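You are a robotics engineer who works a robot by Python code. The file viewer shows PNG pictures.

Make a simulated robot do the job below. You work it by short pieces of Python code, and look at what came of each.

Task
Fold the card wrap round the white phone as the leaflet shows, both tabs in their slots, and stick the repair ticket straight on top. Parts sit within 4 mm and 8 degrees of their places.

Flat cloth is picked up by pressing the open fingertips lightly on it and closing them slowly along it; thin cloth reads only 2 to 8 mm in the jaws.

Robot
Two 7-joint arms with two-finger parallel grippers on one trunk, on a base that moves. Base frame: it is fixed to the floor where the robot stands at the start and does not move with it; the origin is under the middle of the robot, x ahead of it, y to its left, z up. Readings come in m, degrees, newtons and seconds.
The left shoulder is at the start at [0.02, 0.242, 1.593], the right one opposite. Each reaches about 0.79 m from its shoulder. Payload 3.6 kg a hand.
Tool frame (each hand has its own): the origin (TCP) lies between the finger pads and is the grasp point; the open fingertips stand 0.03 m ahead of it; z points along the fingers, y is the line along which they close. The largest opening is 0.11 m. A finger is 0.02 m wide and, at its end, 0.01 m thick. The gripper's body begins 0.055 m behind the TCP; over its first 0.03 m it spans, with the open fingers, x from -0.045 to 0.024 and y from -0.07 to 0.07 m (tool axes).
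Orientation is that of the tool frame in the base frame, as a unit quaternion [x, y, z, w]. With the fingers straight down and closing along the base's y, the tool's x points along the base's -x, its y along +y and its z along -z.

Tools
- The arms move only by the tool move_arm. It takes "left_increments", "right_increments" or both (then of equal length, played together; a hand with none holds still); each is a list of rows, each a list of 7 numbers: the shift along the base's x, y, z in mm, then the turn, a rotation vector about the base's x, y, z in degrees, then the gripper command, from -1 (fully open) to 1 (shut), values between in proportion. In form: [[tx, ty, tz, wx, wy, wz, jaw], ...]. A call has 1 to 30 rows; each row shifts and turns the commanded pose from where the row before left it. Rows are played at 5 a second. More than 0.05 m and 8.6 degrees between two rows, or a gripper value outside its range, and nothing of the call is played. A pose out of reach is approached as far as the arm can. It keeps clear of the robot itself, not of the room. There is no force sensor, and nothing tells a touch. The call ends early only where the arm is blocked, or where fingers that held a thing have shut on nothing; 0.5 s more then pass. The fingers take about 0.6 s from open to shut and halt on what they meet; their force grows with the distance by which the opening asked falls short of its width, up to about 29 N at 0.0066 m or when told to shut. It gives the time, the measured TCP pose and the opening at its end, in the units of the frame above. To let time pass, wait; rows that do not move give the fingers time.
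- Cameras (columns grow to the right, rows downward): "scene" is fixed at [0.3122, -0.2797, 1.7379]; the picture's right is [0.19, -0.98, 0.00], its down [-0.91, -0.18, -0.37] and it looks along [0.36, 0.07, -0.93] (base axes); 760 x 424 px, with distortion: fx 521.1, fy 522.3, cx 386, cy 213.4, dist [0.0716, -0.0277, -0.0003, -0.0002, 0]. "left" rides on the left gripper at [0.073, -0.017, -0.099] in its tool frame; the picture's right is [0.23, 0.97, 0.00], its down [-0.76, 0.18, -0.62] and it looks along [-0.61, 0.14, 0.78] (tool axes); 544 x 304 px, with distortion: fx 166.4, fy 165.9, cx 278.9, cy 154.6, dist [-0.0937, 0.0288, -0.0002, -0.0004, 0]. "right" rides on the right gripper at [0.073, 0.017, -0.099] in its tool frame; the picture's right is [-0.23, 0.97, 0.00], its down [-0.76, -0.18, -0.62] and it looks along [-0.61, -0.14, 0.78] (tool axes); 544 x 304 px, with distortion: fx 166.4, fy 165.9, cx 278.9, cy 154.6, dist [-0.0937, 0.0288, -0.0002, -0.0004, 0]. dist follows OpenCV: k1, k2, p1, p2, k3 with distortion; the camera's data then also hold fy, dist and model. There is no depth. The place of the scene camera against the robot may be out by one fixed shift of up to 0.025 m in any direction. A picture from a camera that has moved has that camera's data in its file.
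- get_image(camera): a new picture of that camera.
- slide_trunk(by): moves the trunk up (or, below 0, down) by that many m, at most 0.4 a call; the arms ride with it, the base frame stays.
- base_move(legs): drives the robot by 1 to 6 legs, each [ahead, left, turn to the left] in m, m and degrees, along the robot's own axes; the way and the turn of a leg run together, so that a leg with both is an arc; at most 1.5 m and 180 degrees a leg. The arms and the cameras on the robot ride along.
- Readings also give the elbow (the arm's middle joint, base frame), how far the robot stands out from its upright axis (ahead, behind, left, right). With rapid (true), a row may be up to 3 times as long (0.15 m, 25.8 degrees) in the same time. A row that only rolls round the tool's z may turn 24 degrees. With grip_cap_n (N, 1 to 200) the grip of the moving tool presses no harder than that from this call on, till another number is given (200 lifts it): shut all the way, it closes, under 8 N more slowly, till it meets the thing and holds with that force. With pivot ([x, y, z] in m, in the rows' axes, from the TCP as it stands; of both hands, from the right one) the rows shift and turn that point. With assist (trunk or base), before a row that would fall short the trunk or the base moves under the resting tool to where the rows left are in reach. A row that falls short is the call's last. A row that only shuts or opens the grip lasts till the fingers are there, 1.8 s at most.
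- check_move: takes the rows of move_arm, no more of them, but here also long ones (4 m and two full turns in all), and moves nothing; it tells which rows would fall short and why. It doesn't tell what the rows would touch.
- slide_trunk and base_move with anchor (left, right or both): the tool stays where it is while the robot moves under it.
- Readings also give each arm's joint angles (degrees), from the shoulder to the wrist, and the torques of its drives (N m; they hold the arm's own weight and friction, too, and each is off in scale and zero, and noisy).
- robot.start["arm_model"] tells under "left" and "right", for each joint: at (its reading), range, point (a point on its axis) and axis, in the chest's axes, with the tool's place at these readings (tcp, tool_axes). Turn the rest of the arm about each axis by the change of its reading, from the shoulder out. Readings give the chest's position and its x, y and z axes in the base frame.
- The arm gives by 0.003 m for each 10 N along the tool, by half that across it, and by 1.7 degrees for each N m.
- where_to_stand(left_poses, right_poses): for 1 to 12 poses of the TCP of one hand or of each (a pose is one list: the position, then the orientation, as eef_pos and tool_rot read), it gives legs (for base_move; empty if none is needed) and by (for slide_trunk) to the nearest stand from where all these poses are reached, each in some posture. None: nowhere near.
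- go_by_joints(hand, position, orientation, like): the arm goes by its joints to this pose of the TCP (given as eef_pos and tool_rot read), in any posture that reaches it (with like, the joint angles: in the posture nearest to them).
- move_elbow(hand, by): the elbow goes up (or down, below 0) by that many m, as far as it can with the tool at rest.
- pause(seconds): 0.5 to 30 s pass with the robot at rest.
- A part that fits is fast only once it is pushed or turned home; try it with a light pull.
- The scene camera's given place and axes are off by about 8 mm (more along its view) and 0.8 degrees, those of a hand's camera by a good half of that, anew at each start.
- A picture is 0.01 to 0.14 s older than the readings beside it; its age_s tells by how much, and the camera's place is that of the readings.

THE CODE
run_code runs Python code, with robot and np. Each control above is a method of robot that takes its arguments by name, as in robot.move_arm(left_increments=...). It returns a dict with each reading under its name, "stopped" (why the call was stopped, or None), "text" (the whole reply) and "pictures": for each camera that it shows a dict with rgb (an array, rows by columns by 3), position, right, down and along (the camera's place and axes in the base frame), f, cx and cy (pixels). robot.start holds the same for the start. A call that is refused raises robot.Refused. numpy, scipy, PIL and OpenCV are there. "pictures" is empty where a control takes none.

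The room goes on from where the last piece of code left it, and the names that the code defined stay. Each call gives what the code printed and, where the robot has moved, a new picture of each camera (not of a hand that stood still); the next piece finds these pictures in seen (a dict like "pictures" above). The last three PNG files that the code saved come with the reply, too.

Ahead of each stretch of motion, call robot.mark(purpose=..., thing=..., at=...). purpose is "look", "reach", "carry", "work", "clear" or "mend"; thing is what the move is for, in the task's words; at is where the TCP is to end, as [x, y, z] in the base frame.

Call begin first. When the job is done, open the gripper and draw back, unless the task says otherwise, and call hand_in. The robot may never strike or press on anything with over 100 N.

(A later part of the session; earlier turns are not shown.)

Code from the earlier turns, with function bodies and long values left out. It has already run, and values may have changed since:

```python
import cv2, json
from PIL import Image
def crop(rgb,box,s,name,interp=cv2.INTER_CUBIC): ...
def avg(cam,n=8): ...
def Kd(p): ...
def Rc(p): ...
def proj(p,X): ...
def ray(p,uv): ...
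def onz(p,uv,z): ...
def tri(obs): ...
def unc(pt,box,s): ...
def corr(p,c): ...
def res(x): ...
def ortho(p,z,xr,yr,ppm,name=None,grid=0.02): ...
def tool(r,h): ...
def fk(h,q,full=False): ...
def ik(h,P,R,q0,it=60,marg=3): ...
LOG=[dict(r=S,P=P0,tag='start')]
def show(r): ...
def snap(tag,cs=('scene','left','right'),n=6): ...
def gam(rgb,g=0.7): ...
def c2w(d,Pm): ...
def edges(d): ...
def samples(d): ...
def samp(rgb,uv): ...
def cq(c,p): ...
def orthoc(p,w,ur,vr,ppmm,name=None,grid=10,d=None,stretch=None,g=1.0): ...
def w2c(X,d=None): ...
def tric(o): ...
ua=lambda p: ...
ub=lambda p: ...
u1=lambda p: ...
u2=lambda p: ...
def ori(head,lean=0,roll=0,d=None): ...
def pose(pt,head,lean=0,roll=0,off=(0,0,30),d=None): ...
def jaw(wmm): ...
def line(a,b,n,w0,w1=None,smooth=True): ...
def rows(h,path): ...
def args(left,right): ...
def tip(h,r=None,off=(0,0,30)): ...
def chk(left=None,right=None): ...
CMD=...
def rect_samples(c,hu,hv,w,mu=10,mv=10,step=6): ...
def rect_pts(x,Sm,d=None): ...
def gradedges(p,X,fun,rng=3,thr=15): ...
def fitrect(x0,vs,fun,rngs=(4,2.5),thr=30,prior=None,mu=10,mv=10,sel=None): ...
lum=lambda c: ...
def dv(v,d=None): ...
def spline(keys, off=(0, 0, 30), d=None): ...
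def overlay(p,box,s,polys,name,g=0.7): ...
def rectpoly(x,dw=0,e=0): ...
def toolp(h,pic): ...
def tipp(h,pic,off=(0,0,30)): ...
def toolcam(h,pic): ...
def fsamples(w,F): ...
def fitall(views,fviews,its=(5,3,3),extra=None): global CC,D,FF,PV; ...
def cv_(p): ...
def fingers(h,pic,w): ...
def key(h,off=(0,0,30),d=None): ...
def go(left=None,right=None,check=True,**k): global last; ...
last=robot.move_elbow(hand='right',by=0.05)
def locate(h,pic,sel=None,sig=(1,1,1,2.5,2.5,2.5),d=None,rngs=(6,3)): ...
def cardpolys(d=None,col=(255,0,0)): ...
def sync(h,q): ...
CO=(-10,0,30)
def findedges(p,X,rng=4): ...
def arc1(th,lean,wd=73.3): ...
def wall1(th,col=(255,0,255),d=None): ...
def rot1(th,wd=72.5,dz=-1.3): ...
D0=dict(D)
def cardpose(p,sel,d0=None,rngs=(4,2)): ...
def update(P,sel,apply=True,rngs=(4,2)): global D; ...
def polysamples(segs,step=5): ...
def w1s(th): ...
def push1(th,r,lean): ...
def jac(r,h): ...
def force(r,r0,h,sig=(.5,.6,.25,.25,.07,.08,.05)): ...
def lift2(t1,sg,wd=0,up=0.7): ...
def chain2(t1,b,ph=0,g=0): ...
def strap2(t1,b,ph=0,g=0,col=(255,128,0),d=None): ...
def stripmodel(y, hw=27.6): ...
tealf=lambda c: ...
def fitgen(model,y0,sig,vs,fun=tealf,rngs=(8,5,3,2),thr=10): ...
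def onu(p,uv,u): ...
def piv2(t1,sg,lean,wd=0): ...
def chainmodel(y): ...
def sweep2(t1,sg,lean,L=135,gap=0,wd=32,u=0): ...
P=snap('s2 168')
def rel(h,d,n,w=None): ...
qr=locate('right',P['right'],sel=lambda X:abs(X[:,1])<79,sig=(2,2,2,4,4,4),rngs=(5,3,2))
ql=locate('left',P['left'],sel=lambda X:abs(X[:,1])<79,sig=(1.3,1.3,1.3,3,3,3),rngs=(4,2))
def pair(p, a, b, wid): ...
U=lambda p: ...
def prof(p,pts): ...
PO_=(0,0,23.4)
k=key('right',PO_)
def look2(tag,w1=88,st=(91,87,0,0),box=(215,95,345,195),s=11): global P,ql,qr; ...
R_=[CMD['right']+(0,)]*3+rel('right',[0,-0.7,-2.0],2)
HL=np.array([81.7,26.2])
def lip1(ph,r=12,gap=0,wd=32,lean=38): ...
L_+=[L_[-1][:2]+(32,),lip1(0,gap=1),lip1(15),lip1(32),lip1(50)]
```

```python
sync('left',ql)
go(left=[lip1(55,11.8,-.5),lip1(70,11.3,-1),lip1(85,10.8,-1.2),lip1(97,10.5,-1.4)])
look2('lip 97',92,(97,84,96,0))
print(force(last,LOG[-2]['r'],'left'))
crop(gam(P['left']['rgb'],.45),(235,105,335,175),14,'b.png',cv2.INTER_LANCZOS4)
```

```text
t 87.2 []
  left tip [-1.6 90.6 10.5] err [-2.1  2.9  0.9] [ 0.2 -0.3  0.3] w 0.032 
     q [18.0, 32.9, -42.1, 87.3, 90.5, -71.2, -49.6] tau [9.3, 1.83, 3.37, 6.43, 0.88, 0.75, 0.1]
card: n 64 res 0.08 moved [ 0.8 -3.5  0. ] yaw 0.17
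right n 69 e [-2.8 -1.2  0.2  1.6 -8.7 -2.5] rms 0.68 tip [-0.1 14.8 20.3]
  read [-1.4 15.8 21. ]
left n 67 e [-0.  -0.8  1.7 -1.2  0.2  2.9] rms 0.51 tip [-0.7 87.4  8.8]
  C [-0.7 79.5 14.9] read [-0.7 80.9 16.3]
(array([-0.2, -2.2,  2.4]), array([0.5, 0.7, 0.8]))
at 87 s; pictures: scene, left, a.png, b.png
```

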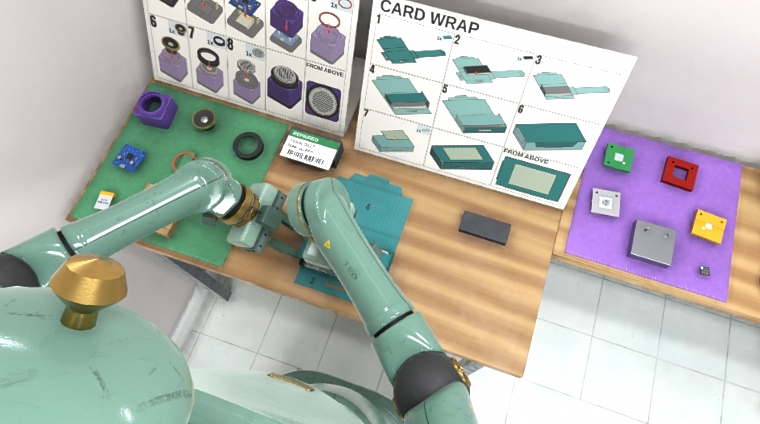

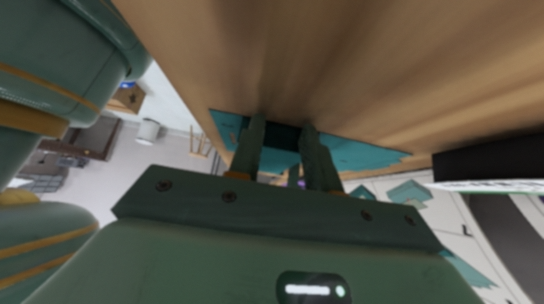

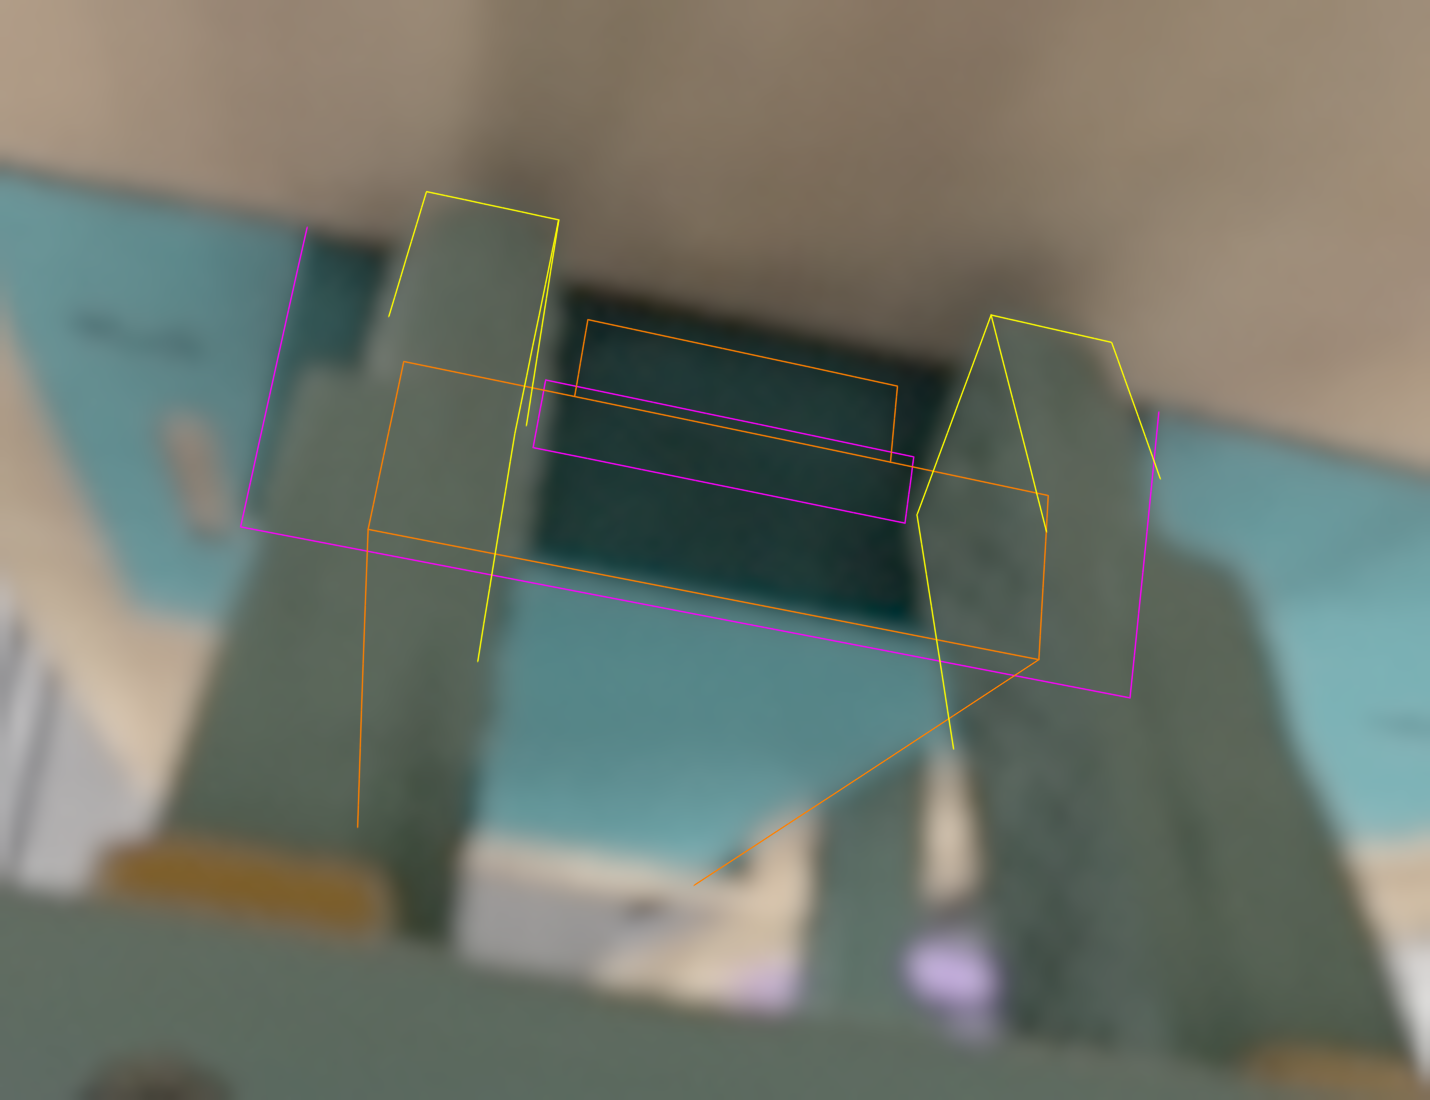

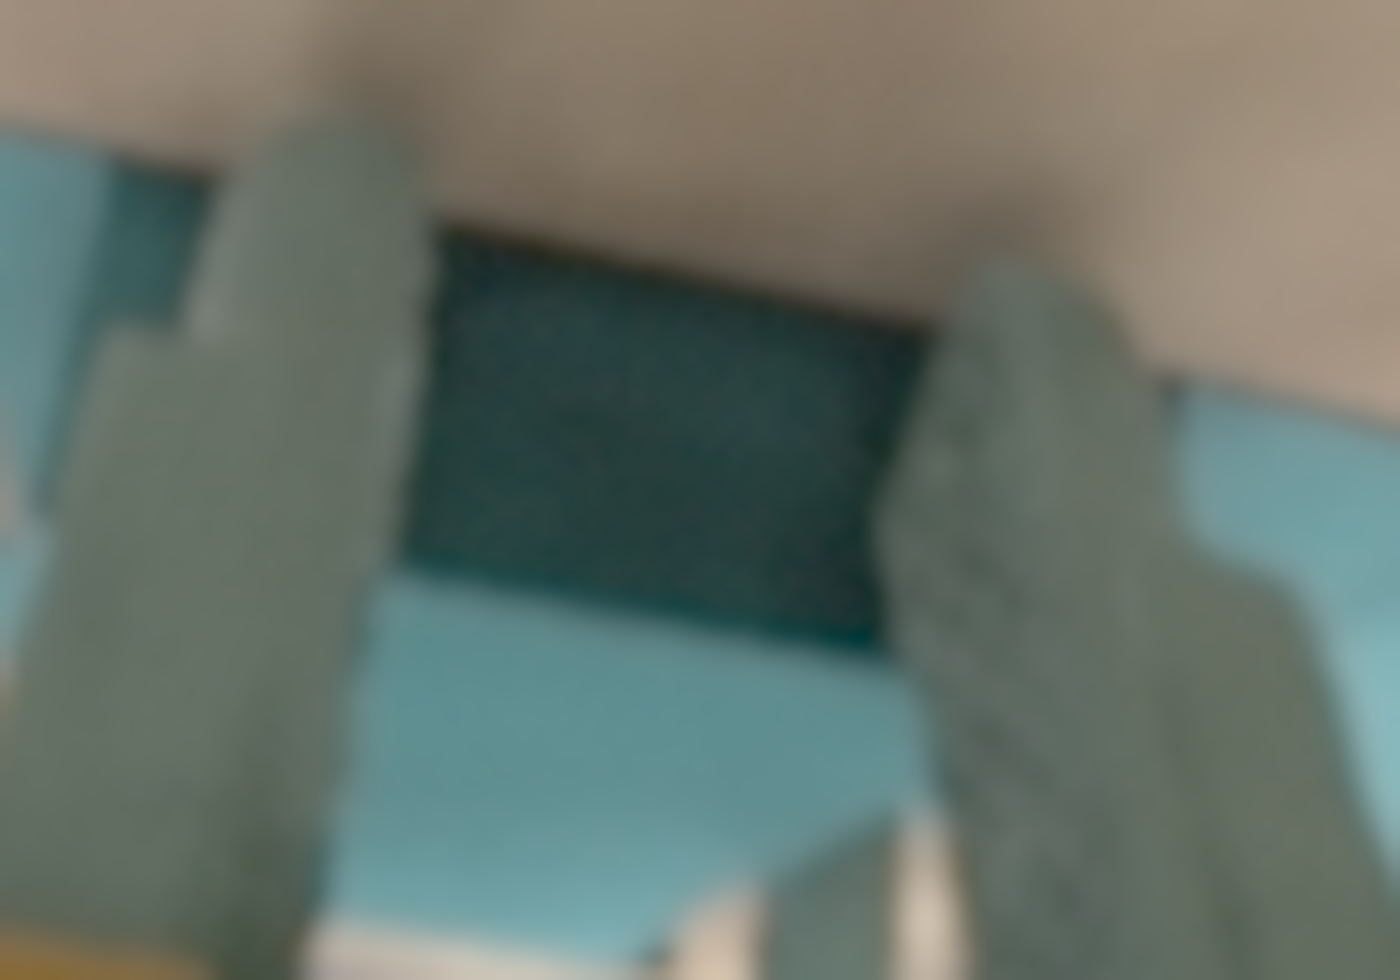

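```python
import inspect
look2('resume',92,(97,85,92,0))
crop(gam(P['left']['rgb'],.6),(170,60,390,230),6,'b.png')
crop(P['scene']['rgb'],(0,0,760,424),2,'c.png')
print(key('left',CO),key('right',(0,0,23.4)))
print([l['tag'] for l in LOG])
```

```text
card: n 64 res 0.08 moved [ 0.8 -3.5  0. ] yaw 0.17
right n 69 e [-2.8 -1.1  0.2  1.5 -8.7 -2.5] rms 0.68 tip [-0.1 14.8 20.3]
  read [-1.4 15.8 21. ]
left n 67 e [ 0.  -0.8  1.7 -1.2  0.3  3. ] rms 0.51 tip [-0.7 87.5  8.8]
  C [-0.7 79.5 15. ] read [-0.7 80.9 16.3]
[0, np.float64(0.2835277991126621), np.float64(79.77265023692664), np.float64(15.863573948149792), np.float64(89.97198251163621), np.float64(38.0), np.float64(0.0), 32] [0, np.float64(-0.26533993296528746), np.float64(14.406152725053678), np.float64(24.119910193606188), np.float64(-90.35437403021325), np.float64(-2.0000000000000027), np.float64(0.0), np.float64(0.0)]
['start', 'drove', 'low1', 'hover0', 'hover1', 'phone grip', 'phone over', 'phone grip2', 'phone lift', 'phone over2', 'phone over3', 'phone down', 'w1 touch', 'w1 30', 'w1 straddle', 'w1 pinch', 'w1 45', 'w1 straddle2', 'w1 pinch2', 'w1 14', 'w1 48', 'w1 48 open', 'w1 behind', 'w1 50', 'w1 behind2', 'w1 50b', 'w1 85', 'w1 120', 'w1 free', 's2 48', 's2 94', 's2 behind', 's2 103', 's2 168', 's2 178', 'lip held', 'strap pinched', 'strap on wall', 'strap on wall2', 'lip 50', 'lip 97', 'resume']
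at 87 s; pictures: a.png, b.png, c.png
```

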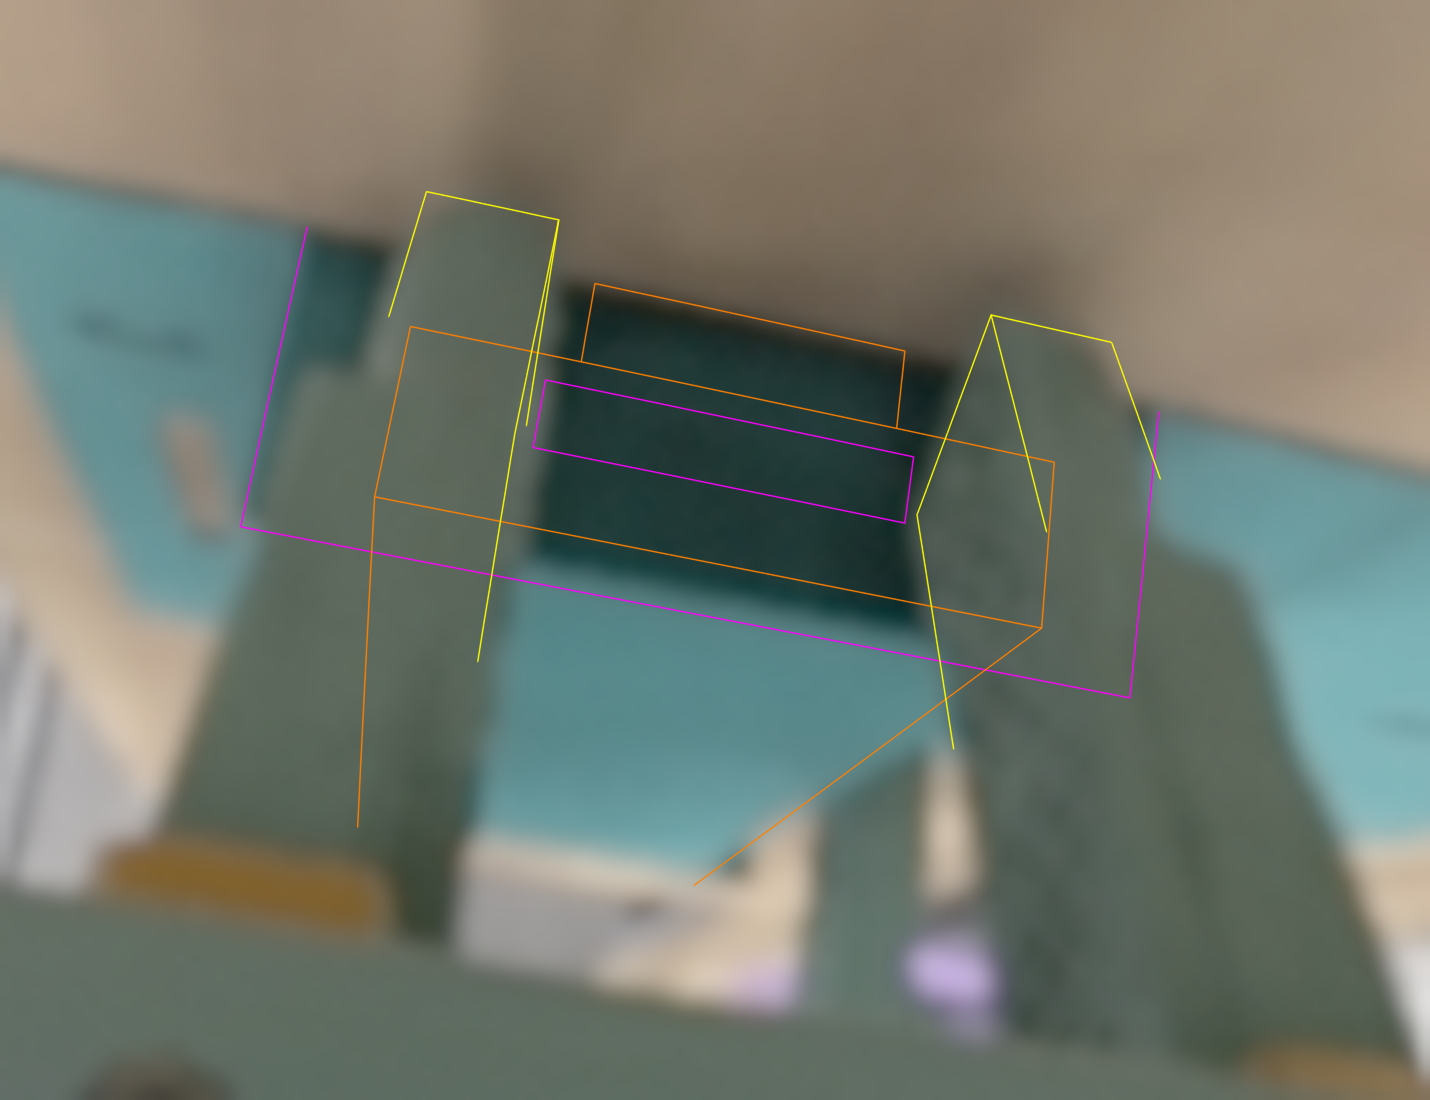

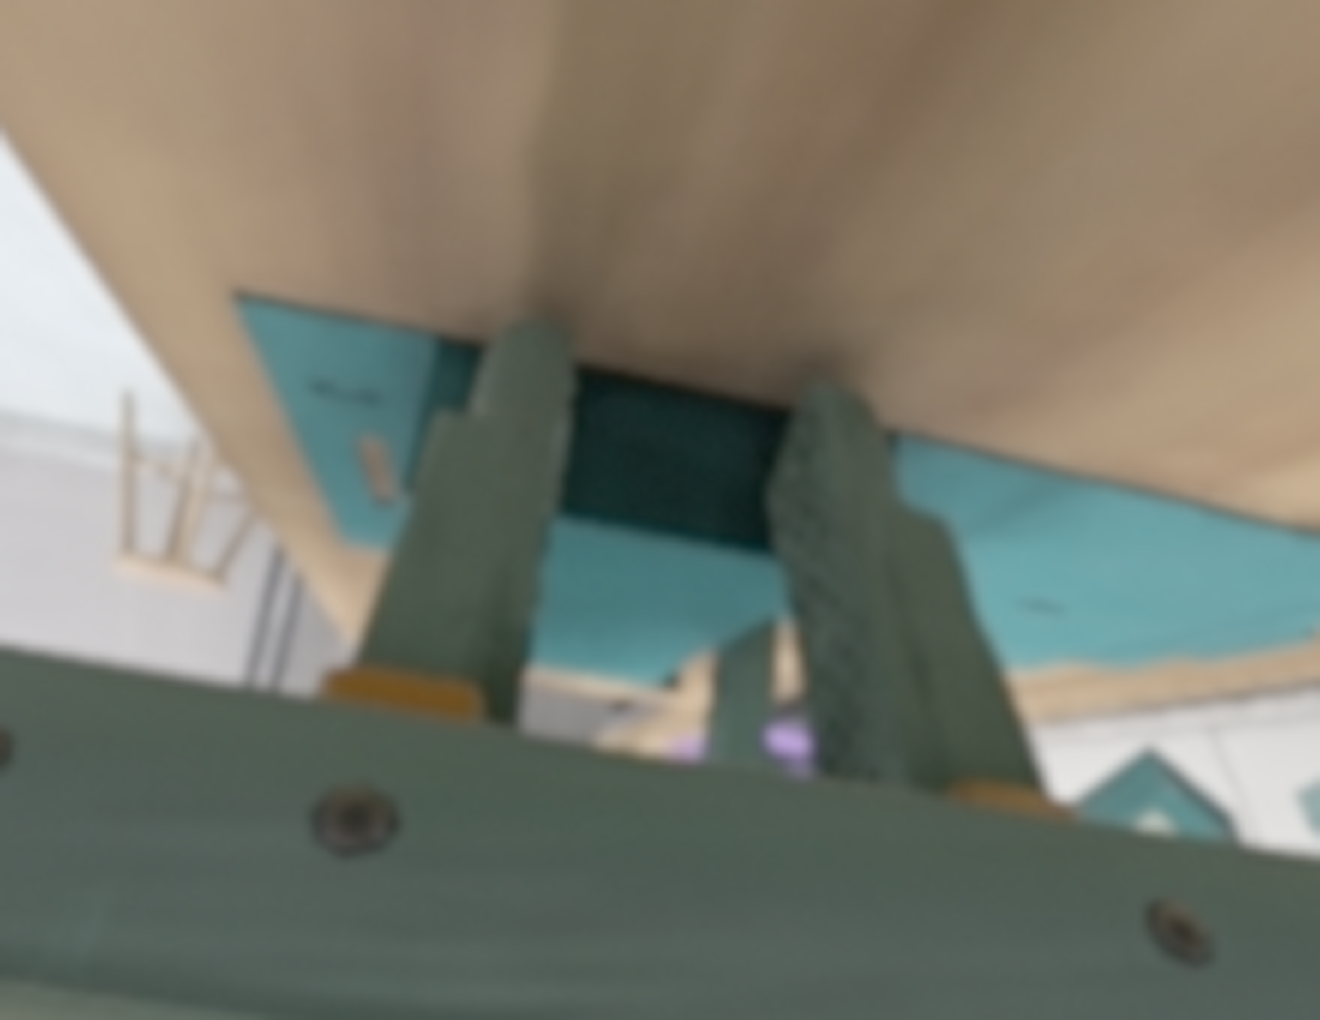

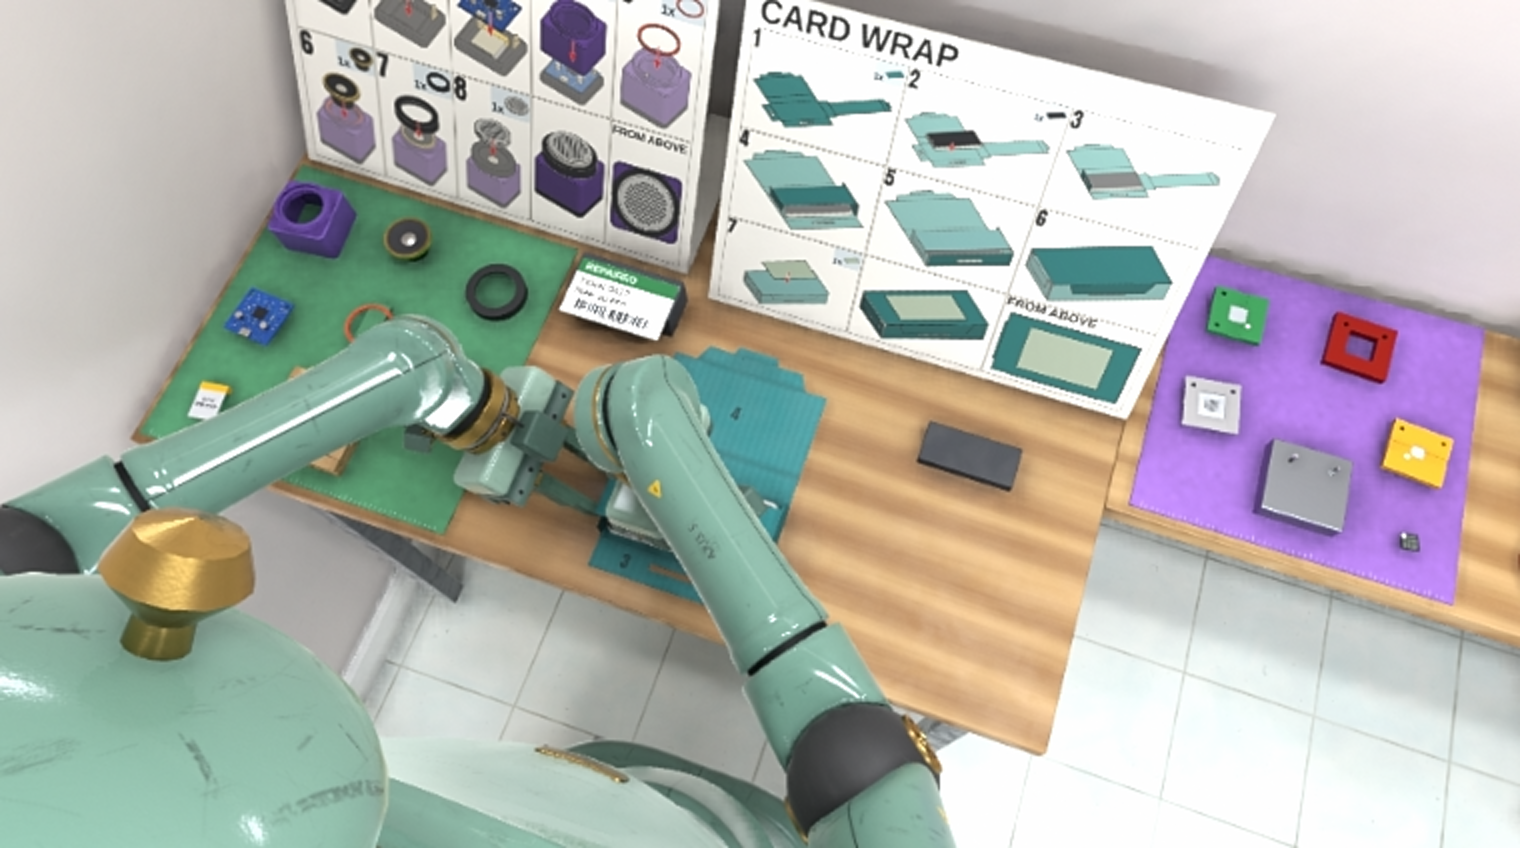

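```python
def dark(pic,box,name,lo=None,hi=None,s=14):
    x0,y0,x1,y1=box
    g=pic['rgb'][y0:y1,x0:x1].astype(float)[...,1:].mean(2)
    lo=np.percentile(g,1) if lo is None else lo; hi=lo+14 if hi is None else hi
    im=cv2.resize(np.clip((g-lo)/(hi-lo),0,1)*255,None,fx=s,fy=s,interpolation=cv2.INTER_CUBIC)
    Image.fromarray(np.clip(im,0,255).astype(np.uint8)).save(name); print(lo,hi)
pl=avg('left',16)
dark(pl,(235,105,330,165),'a.png')
ps=avg('scene',10)
crop(ps['rgb'],(420,85,600,180),8,'b.png')
```

```text
6.5 20.5
at 87 s; pictures: a.png, b.png
```

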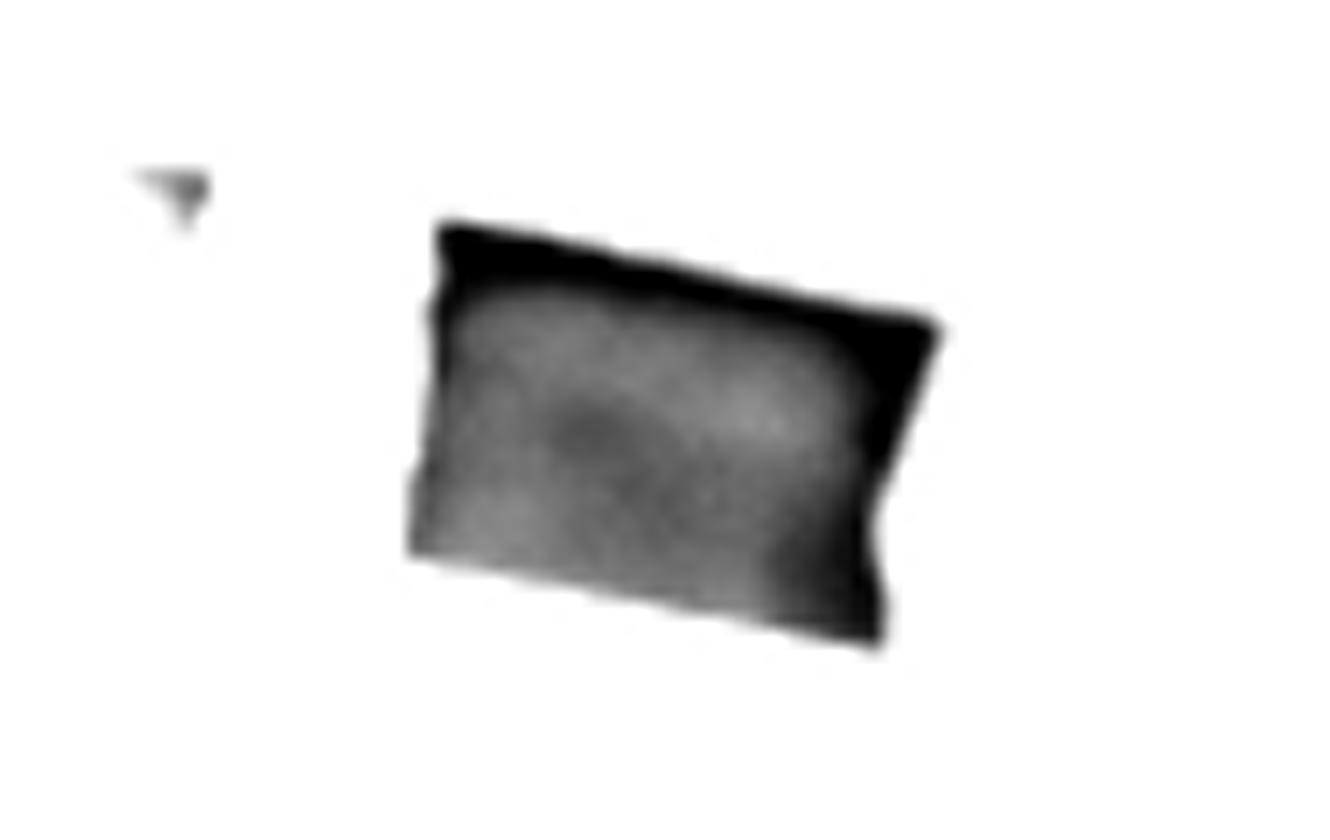

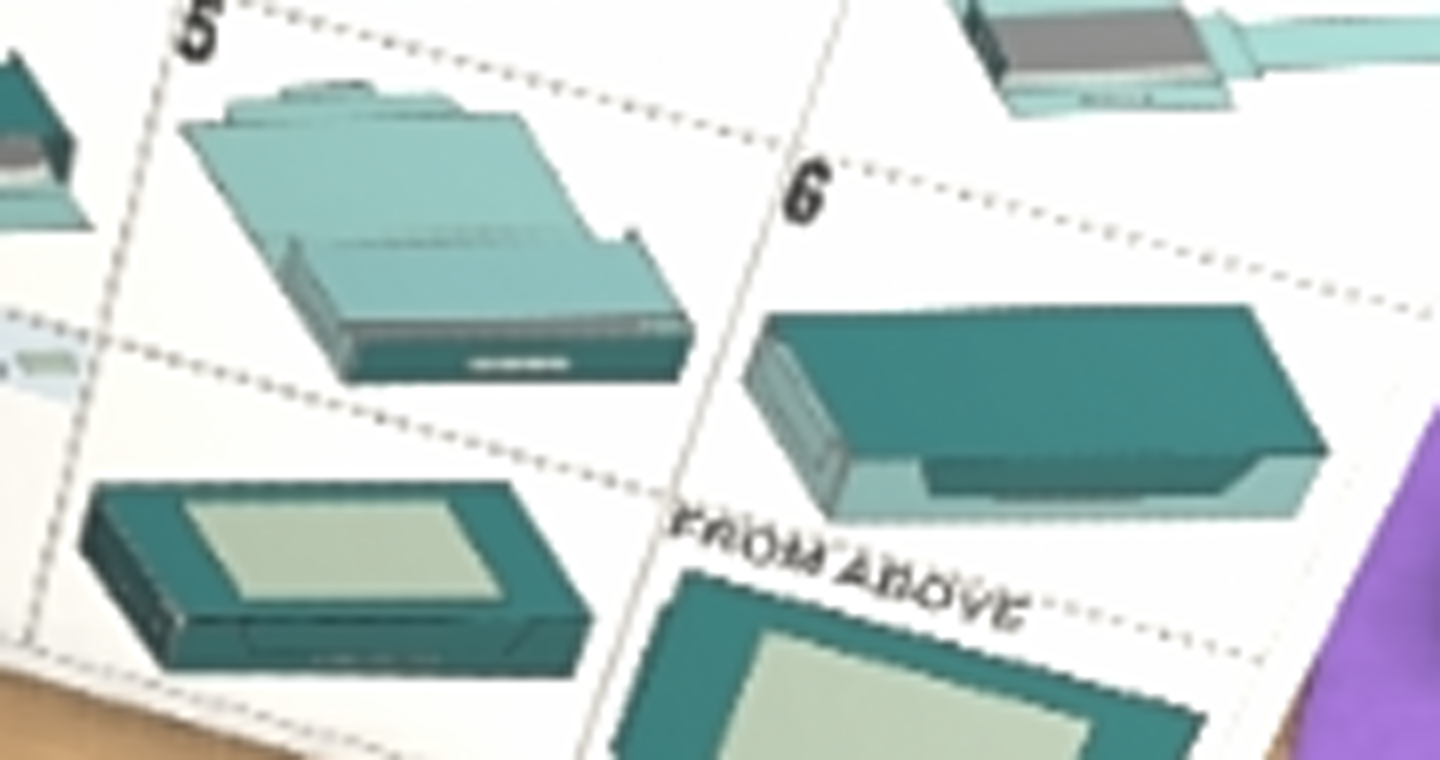

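```python
L={l['tag']:l for l in LOG}
res=[]
for t,l in L.items():
    for c,p in l['P'].items():
        q=cq(c,p); X=c2w(D0,[[172,0,0],[173,0,0],[172,1,0]]); uv=proj(q,X)
        if 0<uv[0,0]<p['rgb'].shape[1] and 0<uv[0,1]<p['rgb'].shape[0]: res.append((round(np.linalg.norm(uv[1]-uv[0]),2),t,c,uv[0].round()))
res.sort(key=lambda x:-x[0]); print(res[:14])
ims=[]
for t in ['s2 168','s2 178','lip held','strap pinched','strap on wall2','lip 50']:
    p=L[t]['P']['left']; ims.append(cv2.resize(gam(p['rgb'][85:215,205:365],.5),None,fx=4,fy=4,interpolation=cv2.INTER_CUBIC))
Image.fromarray(np.clip(np.vstack([np.hstack(ims[:3]),np.hstack(ims[3:])]),0,255).astype(np.uint8)).save('a.png')
g=ps['rgb'][165:215,330:420].astype(float)[...,1:].mean(2)
Image.fromarray(np.clip(cv2.resize((g-110)*5,None,fx=14,fy=14,interpolation=cv2.INTER_CUBIC),0,255).astype(np.uint8)).save('b.png')
```

```text
[(np.float64(0.75), 'w1 48', 'left', array([423., 246.])), (np.float64(0.75), 'w1 48 open', 'left', array([424., 246.])), (np.float64(0.73), 'phone down', 'right', array([122., 160.])), (np.float64(0.73), 'w1 touch', 'right', array([122., 160.])), (np.float64(0.73), 'w1 30', 'right', array([122., 160.])), (np.float64(0.73), 'w1 straddle', 'right', array([122., 160.])), (np.float64(0.73), 'w1 45', 'right', array([122., 160.])), (np.float64(0.73), 'strap pinched', 'right', array([121., 134.])), (np.float64(0.7), 'phone over3', 'right', array([129., 159.])), (np.float64(0.7), 'lip held', 'right', array([128., 135.])), (np.float64(0.7), 'strap on wall', 'right', array([129., 143.])), (np.float64(0.7), 'strap on wall2', 'right', array([129., 143.])), (np.float64(0.7), 'lip 50', 'right', array([129., 143.])), (np.float64(0.7), 'lip 97', 'right', array([129., 143.]))]
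at 87 s; pictures: a.png, b.png
```

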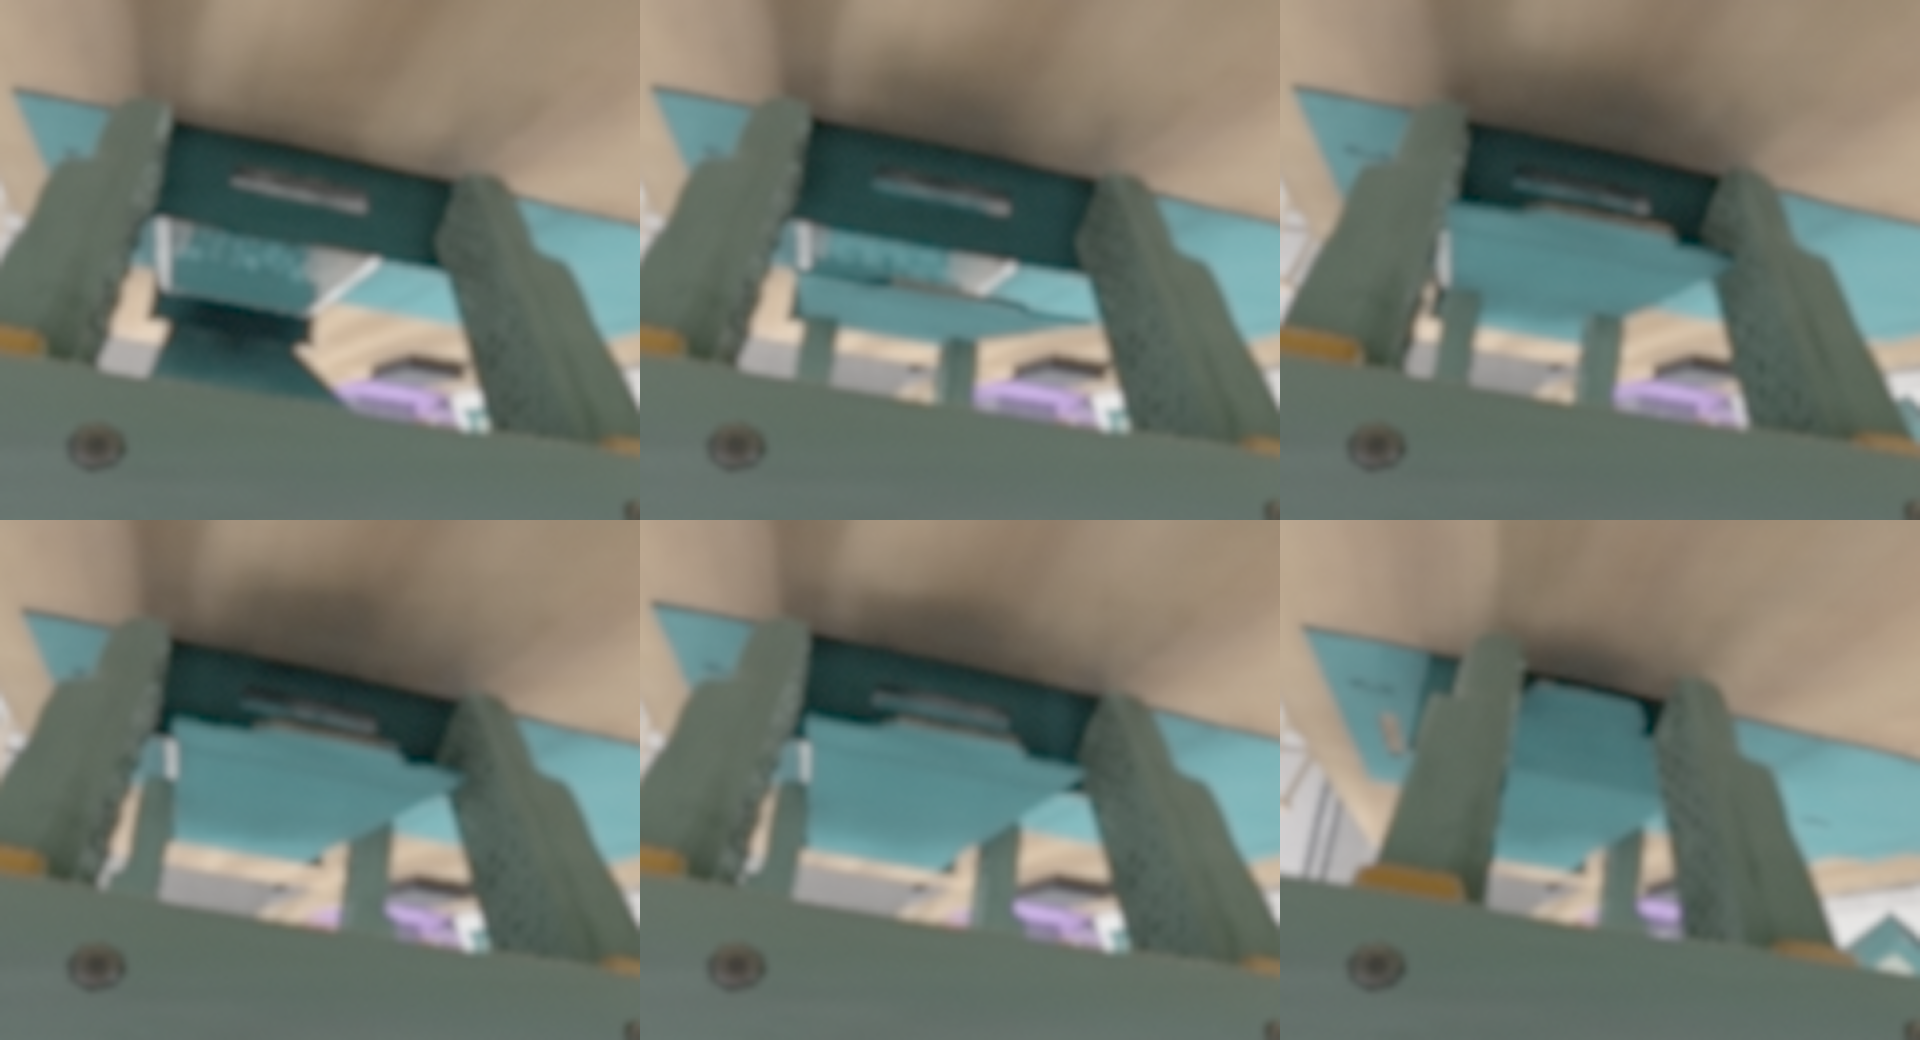

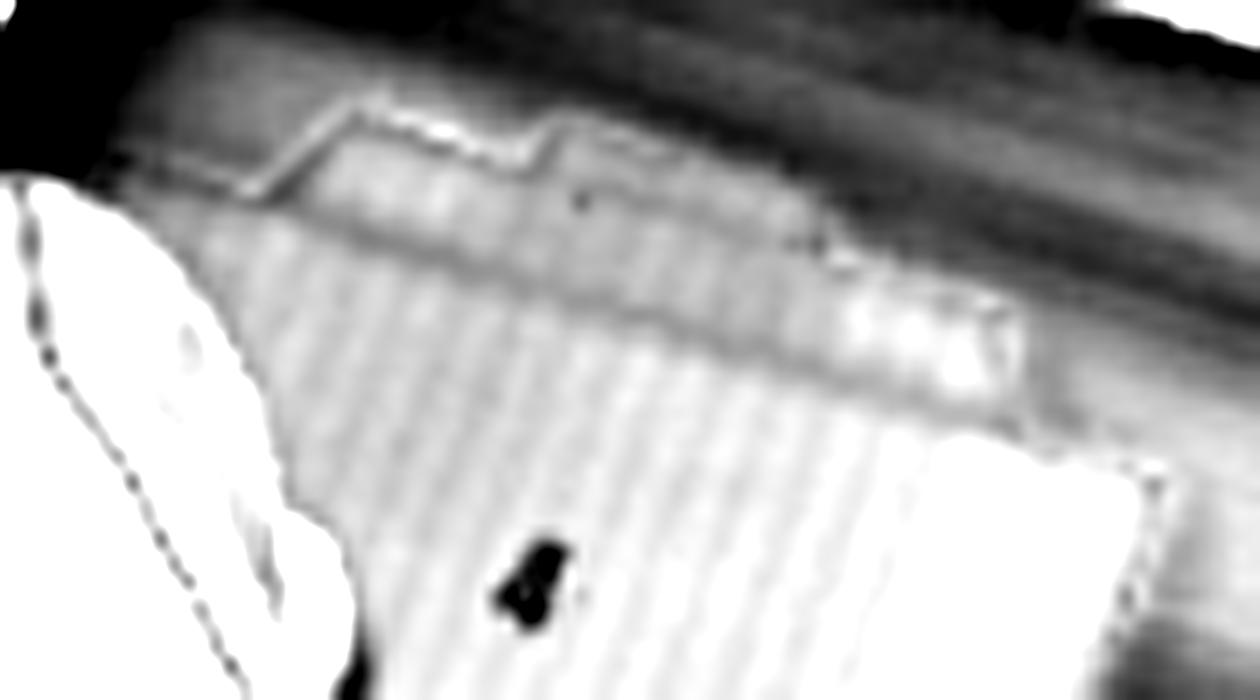

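```python
import time,shutil
print(shutil.which('gcc'),shutil.which('cc'))
rad=np.radians
def draw_par(N,seed=0,**o):
    g=np.random.default_rng(seed); U=lambda a,b:g.uniform(a,b,N); G=lambda s:g.normal(0,s,N)
    p=dict(t=U(1.0,1.5),muf=U(.6,1.3),muc=U(.4,.7),mut=U(.45,.6),kt=28*U(.3,1.2),ks=U(55,76),sill=9.2+G(.3),lint=14.5+G(.3),eC=G(.6)+1j*G(.6),eH=1j*G(.35),Lt=7.4+G(.3),Ll=15.2+G(.3),sc=U(.75,1.15),hp=g.choice([0,.5],N),N=N)
    for k,v in o.items(): p[k]=np.full(N,v)
    return p
# bodies: 0 wall low,1 wall up,2 wall full,3 strap,4 lip,5 tab,6 finger ; corner (r end 0/1, outer 0/1)
def mkpairs(enter):
    pr=[]
    for c in((1,0),(1,1),(0,1)): pr+=[(5,c,0),(5,c,1),(5,c,6)]
    pr+=[(4,(1,0),2),(4,(1,1),6),(4,(1,0),6),(4,(0,1),6)]
    for c in((1,0),(1,1)): pr+=[(0,c,5),(1,c,3),(1,c,4),(1,c,5)]
    pr+=[(1,(0,1),5),(1,(0,0),5),(6,(0,0),5),(6,(0,0),4),(0,(1,1),6),(1,(1,1),6)]
    pr+=[(6,(0,0),0),(6,(0,0),1),(1,(0,1),6)] if enter else [(6,(0,0),2)]
    return pr
def sim2(p,keys,enter=True,spk=700,q0=(0,92,97,-.6,90,90),rest0=(57,57,38,44,0),plast=1):
    # keys rows: pinch dv, hinge height, swivel torque, Cv, Cw, lean
    N=p['N']; pr=mkpairs(enter); A=np.array([a for a,_,_ in pr]); B=np.array([b for _,_,b in pr]); cr=np.array([c[0] for _,c,_ in pr])[:,None]; cn=np.array([c[1] for _,c,_ in pr])[:,None]
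    one=np.ones(N); t=p['t']; hp=p['hp']
    Lb=np.array([p['sill'],26.3-p['lint'],26.3*one,158*one,p['Ll'],p['Lt'],60*one]); T=np.array([t]*6+[20*one]); sg=np.array([-1,-1,-1,1,1,1,-1])[:,None]*1j
    mu=np.where(((A==6)|(B==6))[:,None],p['muf'],p['muc']); S=np.zeros((7,len(pr))); S[A,np.arange(len(pr))]=1; S[B,np.arange(len(pr))]=-1
    q=np.array([q0[0],*rad(q0[1:]),0,0])[:,None]*one; v=q*0; rest=rad(np.array(rest0,float))[:,None]*one
    kc=np.array([76*one,76*one,p['ks'],55*one,p['kt']])*p['sc']; k=50.
    m=k*9*np.array([1,18**2,28**2,158**2*1.,16**2,7**2,1,1])[:,None]
    br=np.zeros((len(pr),N),complex); prev=None; fb=0*one; K=np.array(keys,float); out=[]; cx=lambda a,b:(a.conj()*b).imag
    for ik in range(len(K)):
        for it in range(spk):
            s=min(1,it/(.8*spk)); kk=K[ik] if ik==0 else K[ik-1]+(K[ik]-K[ik-1])*s
            C=kk[3]+1j*kk[4]+p['eC']+q[6]+1j*q[7]+(4*(1-s) if ik==0 else 0)
            e1=np.exp(1j*q[1]); e2=-np.exp(-1j*q[2]); es=np.exp(1j*q[3]); el=np.exp(-1j*q[4]); et=np.exp(-1j*q[5]); ef=np.exp(1j*rad(90-kk[5]))*one
            o1=78.2+q[0]+0j; os=-78.2+q[0]+28*e2; ol=os+158*es; ot=ol+p['Ll']*el
            E=np.array([e1,e1,e1,es,el,et,ef]); Nn=E*sg; O=np.array([o1,o1+p['lint']*e1,o1,os,ol,ot,C]); O[:6]-=Nn[:6]*t*hp
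            X=O[A]+E[A]*Lb[A]*cr+Nn[A]*T[A]*cn; EB=E[B]; d=(X-O[B])*EB.conj(); a=d.real; b=(d*sg[B].conj()).real
            da=np.minimum(a,Lb[B]-a); db=np.minimum(b,T[B]-b); pen=np.maximum(np.minimum(da,db),0)
            nl=np.where(da<db,np.sign(a-Lb[B]/2),np.sign(b-T[B]/2)*sg[B]); tl=1j*nl
            if prev is not None: br=br-(d-prev)*k
            prev=d; fn=k*pen; ft=np.clip((br*tl.conj()).real,-mu*fn,mu*fn); br=ft*tl
            F=(fn*nl+br)*EB; Fb=S@F; Mb=S@cx(X,F)
            Xp=os+91*es; tg=(16.2+kk[0])+1j*(27.8+(kk[1]-27.8)*91/158)+p['eH']+1j*t*hp*.58; dd=tg-Xp; Fp=6.7*dd.real+3.3j*dd.imag
            Fb[3]+=Fp; Mb[3]+=cx(Xp,Fp)+kk[2]
            ang=np.array([q[1],q[2],np.pi-q[2]-q[3],q[4]+q[3],q[5]-q[4]])
            rest=np.maximum(rest,.63*(ang-.4625)); rest[4]*=plast; M=kc*(ang-rest)
            Fw=Fb[:3].sum(0); Mw=Mb[:3].sum(0); Fc=Fb[3:6].sum(0); Ft=Fw+Fc
            lim=p['mut']*np.maximum(2.1-Ft.imag,.3); fb=np.clip(fb-k*v[0],-lim,lim)
            Q=np.array([Ft.real+fb,Mw-cx(o1,Fw)-M[0],-cx(28*e2,Fc)-M[1]+M[2],Mb[3]-cx(os,Fb[3])+cx(158*es,Fb[4]+Fb[5])+M[2]-M[3],-(Mb[4]-cx(ol,Fb[4])+cx(ot-ol,Fb[5]))-M[3]+M[4],-(Mb[5]-cx(ot,Fb[5]))-M[4],Fb[6].real-5*q[6],Fb[6].imag-4*q[7]])
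            v=v*.965+Q/m; q=q+v
        tipd=(((ot+p['Lt']*et)-o1)*e1.conj())
        out.append(dict(q=q.copy(),O=O,E=E,Nn=Nn,Lb=Lb,T=T,depth=tipd.imag,r=tipd.real,F=Fb[6],Fp=Fp,rest=rest.copy()))
    return out
def show2(out,idx,name='a.png',s=7,win=(62,104,-3,46)):
    W=int((win[1]-win[0])*s); H=int((win[3]-win[2])*s); rows=[]
    for i in idx:
        r=[]
        for o in out:
            im=np.full((H,W,3),255,np.uint8)
            for b,col in((6,(190,190,190)),(0,(0,120,120)),(1,(0,120,120)),(3,(0,160,200)),(4,(0,0,220)),(5,(230,0,0))):
                z=o['O'][b,i]+np.array([0,1,1,0])*o['E'][b,i]*o['Lb'][b,i]+np.array([0,0,1,1])*o['Nn'][b,i]*o['T'][b,i]
                cv2.fillPoly(im,[np.round(np.c_[(z.real-win[0])*s,(win[3]-z.imag)*s]*8).astype(np.int32)],col,cv2.LINE_AA,3)
            cv2.putText(im,'F%.1f'%abs(o['F'][i]),(2,12),0,.45,(0,0,0)); im[0]=0; im[:,0]=0; r.append(im)
        rows.append(np.hstack(r))
    Image.fromarray(np.vstack(rows)).save(name)
def rep2(out):
    for o in out:
        q=o['q']; f=lambda a:'%.1f/%.1f/%.1f'%tuple(np.percentile(a,[10,50,90]))
        print('x',f(q[0]),'w1',f(np.degrees(q[1])),'lip',f(np.degrees(q[4])),'g',f(np.degrees(q[5]-q[4])),'depth',f(o['depth']),'F',f(abs(o['F'])),'in',(o['depth']>1).mean().round(2))
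pp=draw_par(60); t0=time.time()
kk=[(-1.5,22.5,0,79.3,15,38),(-2,32.5,90,79,15,38),(-2,32.5,90,79,12,38),(-2,32.5,90,75,12,38),(-2,23,0,75,12,38),(-2,23,0,82,14,38),(-2,23,0,77,14,38)]
o=sim2(pp,kk); rep2(o); show2(o,range(4),s=6); print(time.time()-t0)
```

```text
None None
x -3.6/-2.4/-0.5 w1 69.2/77.5/91.6 lip 69.0/86.8/95.9 g -0.6/-0.1/0.3 depth -13.4/-6.1/-3.1 F 2.3/3.8/7.4 in 0.0
x -4.6/-3.9/-3.2 w1 71.6/77.2/80.1 lip 72.7/85.1/94.2 g -0.0/3.5/5.3 depth -11.3/-7.0/-2.3 F 4.5/5.6/7.5 in 0.0
x -4.9/-4.2/-3.5 w1 69.7/75.8/77.8 lip 78.1/85.0/93.1 g 4.5/6.6/24.1 depth -9.4/-6.5/-1.1 F 2.5/8.3/10.2 in 0.0
x -8.5/-7.0/-6.0 w1 65.7/74.1/79.3 lip 84.9/93.9/100.2 g 2.2/5.8/24.5 depth -9.0/-5.0/-0.6 F 5.5/10.0/11.8 in 0.0
x -9.4/-7.4/-6.7 w1 61.3/69.9/76.3 lip 87.1/96.0/104.7 g 0.5/4.3/31.8 depth -9.9/-5.4/-0.1 F 4.6/7.1/9.1 in 0.02
x -9.2/-7.0/-3.9 w1 52.2/68.8/75.5 lip 64.7/72.1/83.8 g 0.0/1.9/58.4 depth -15.3/-12.8/-3.2 F 1.4/3.1/7.4 in 0.0
x -9.3/-7.0/-5.4 w1 59.8/71.5/76.1 lip 79.6/88.5/104.0 g 0.0/0.5/38.1 depth -11.3/-8.0/-0.9 F 2.4/4.1/7.5 in 0.0
0.9578509330749512
at 87 s; pictures: a.png
```

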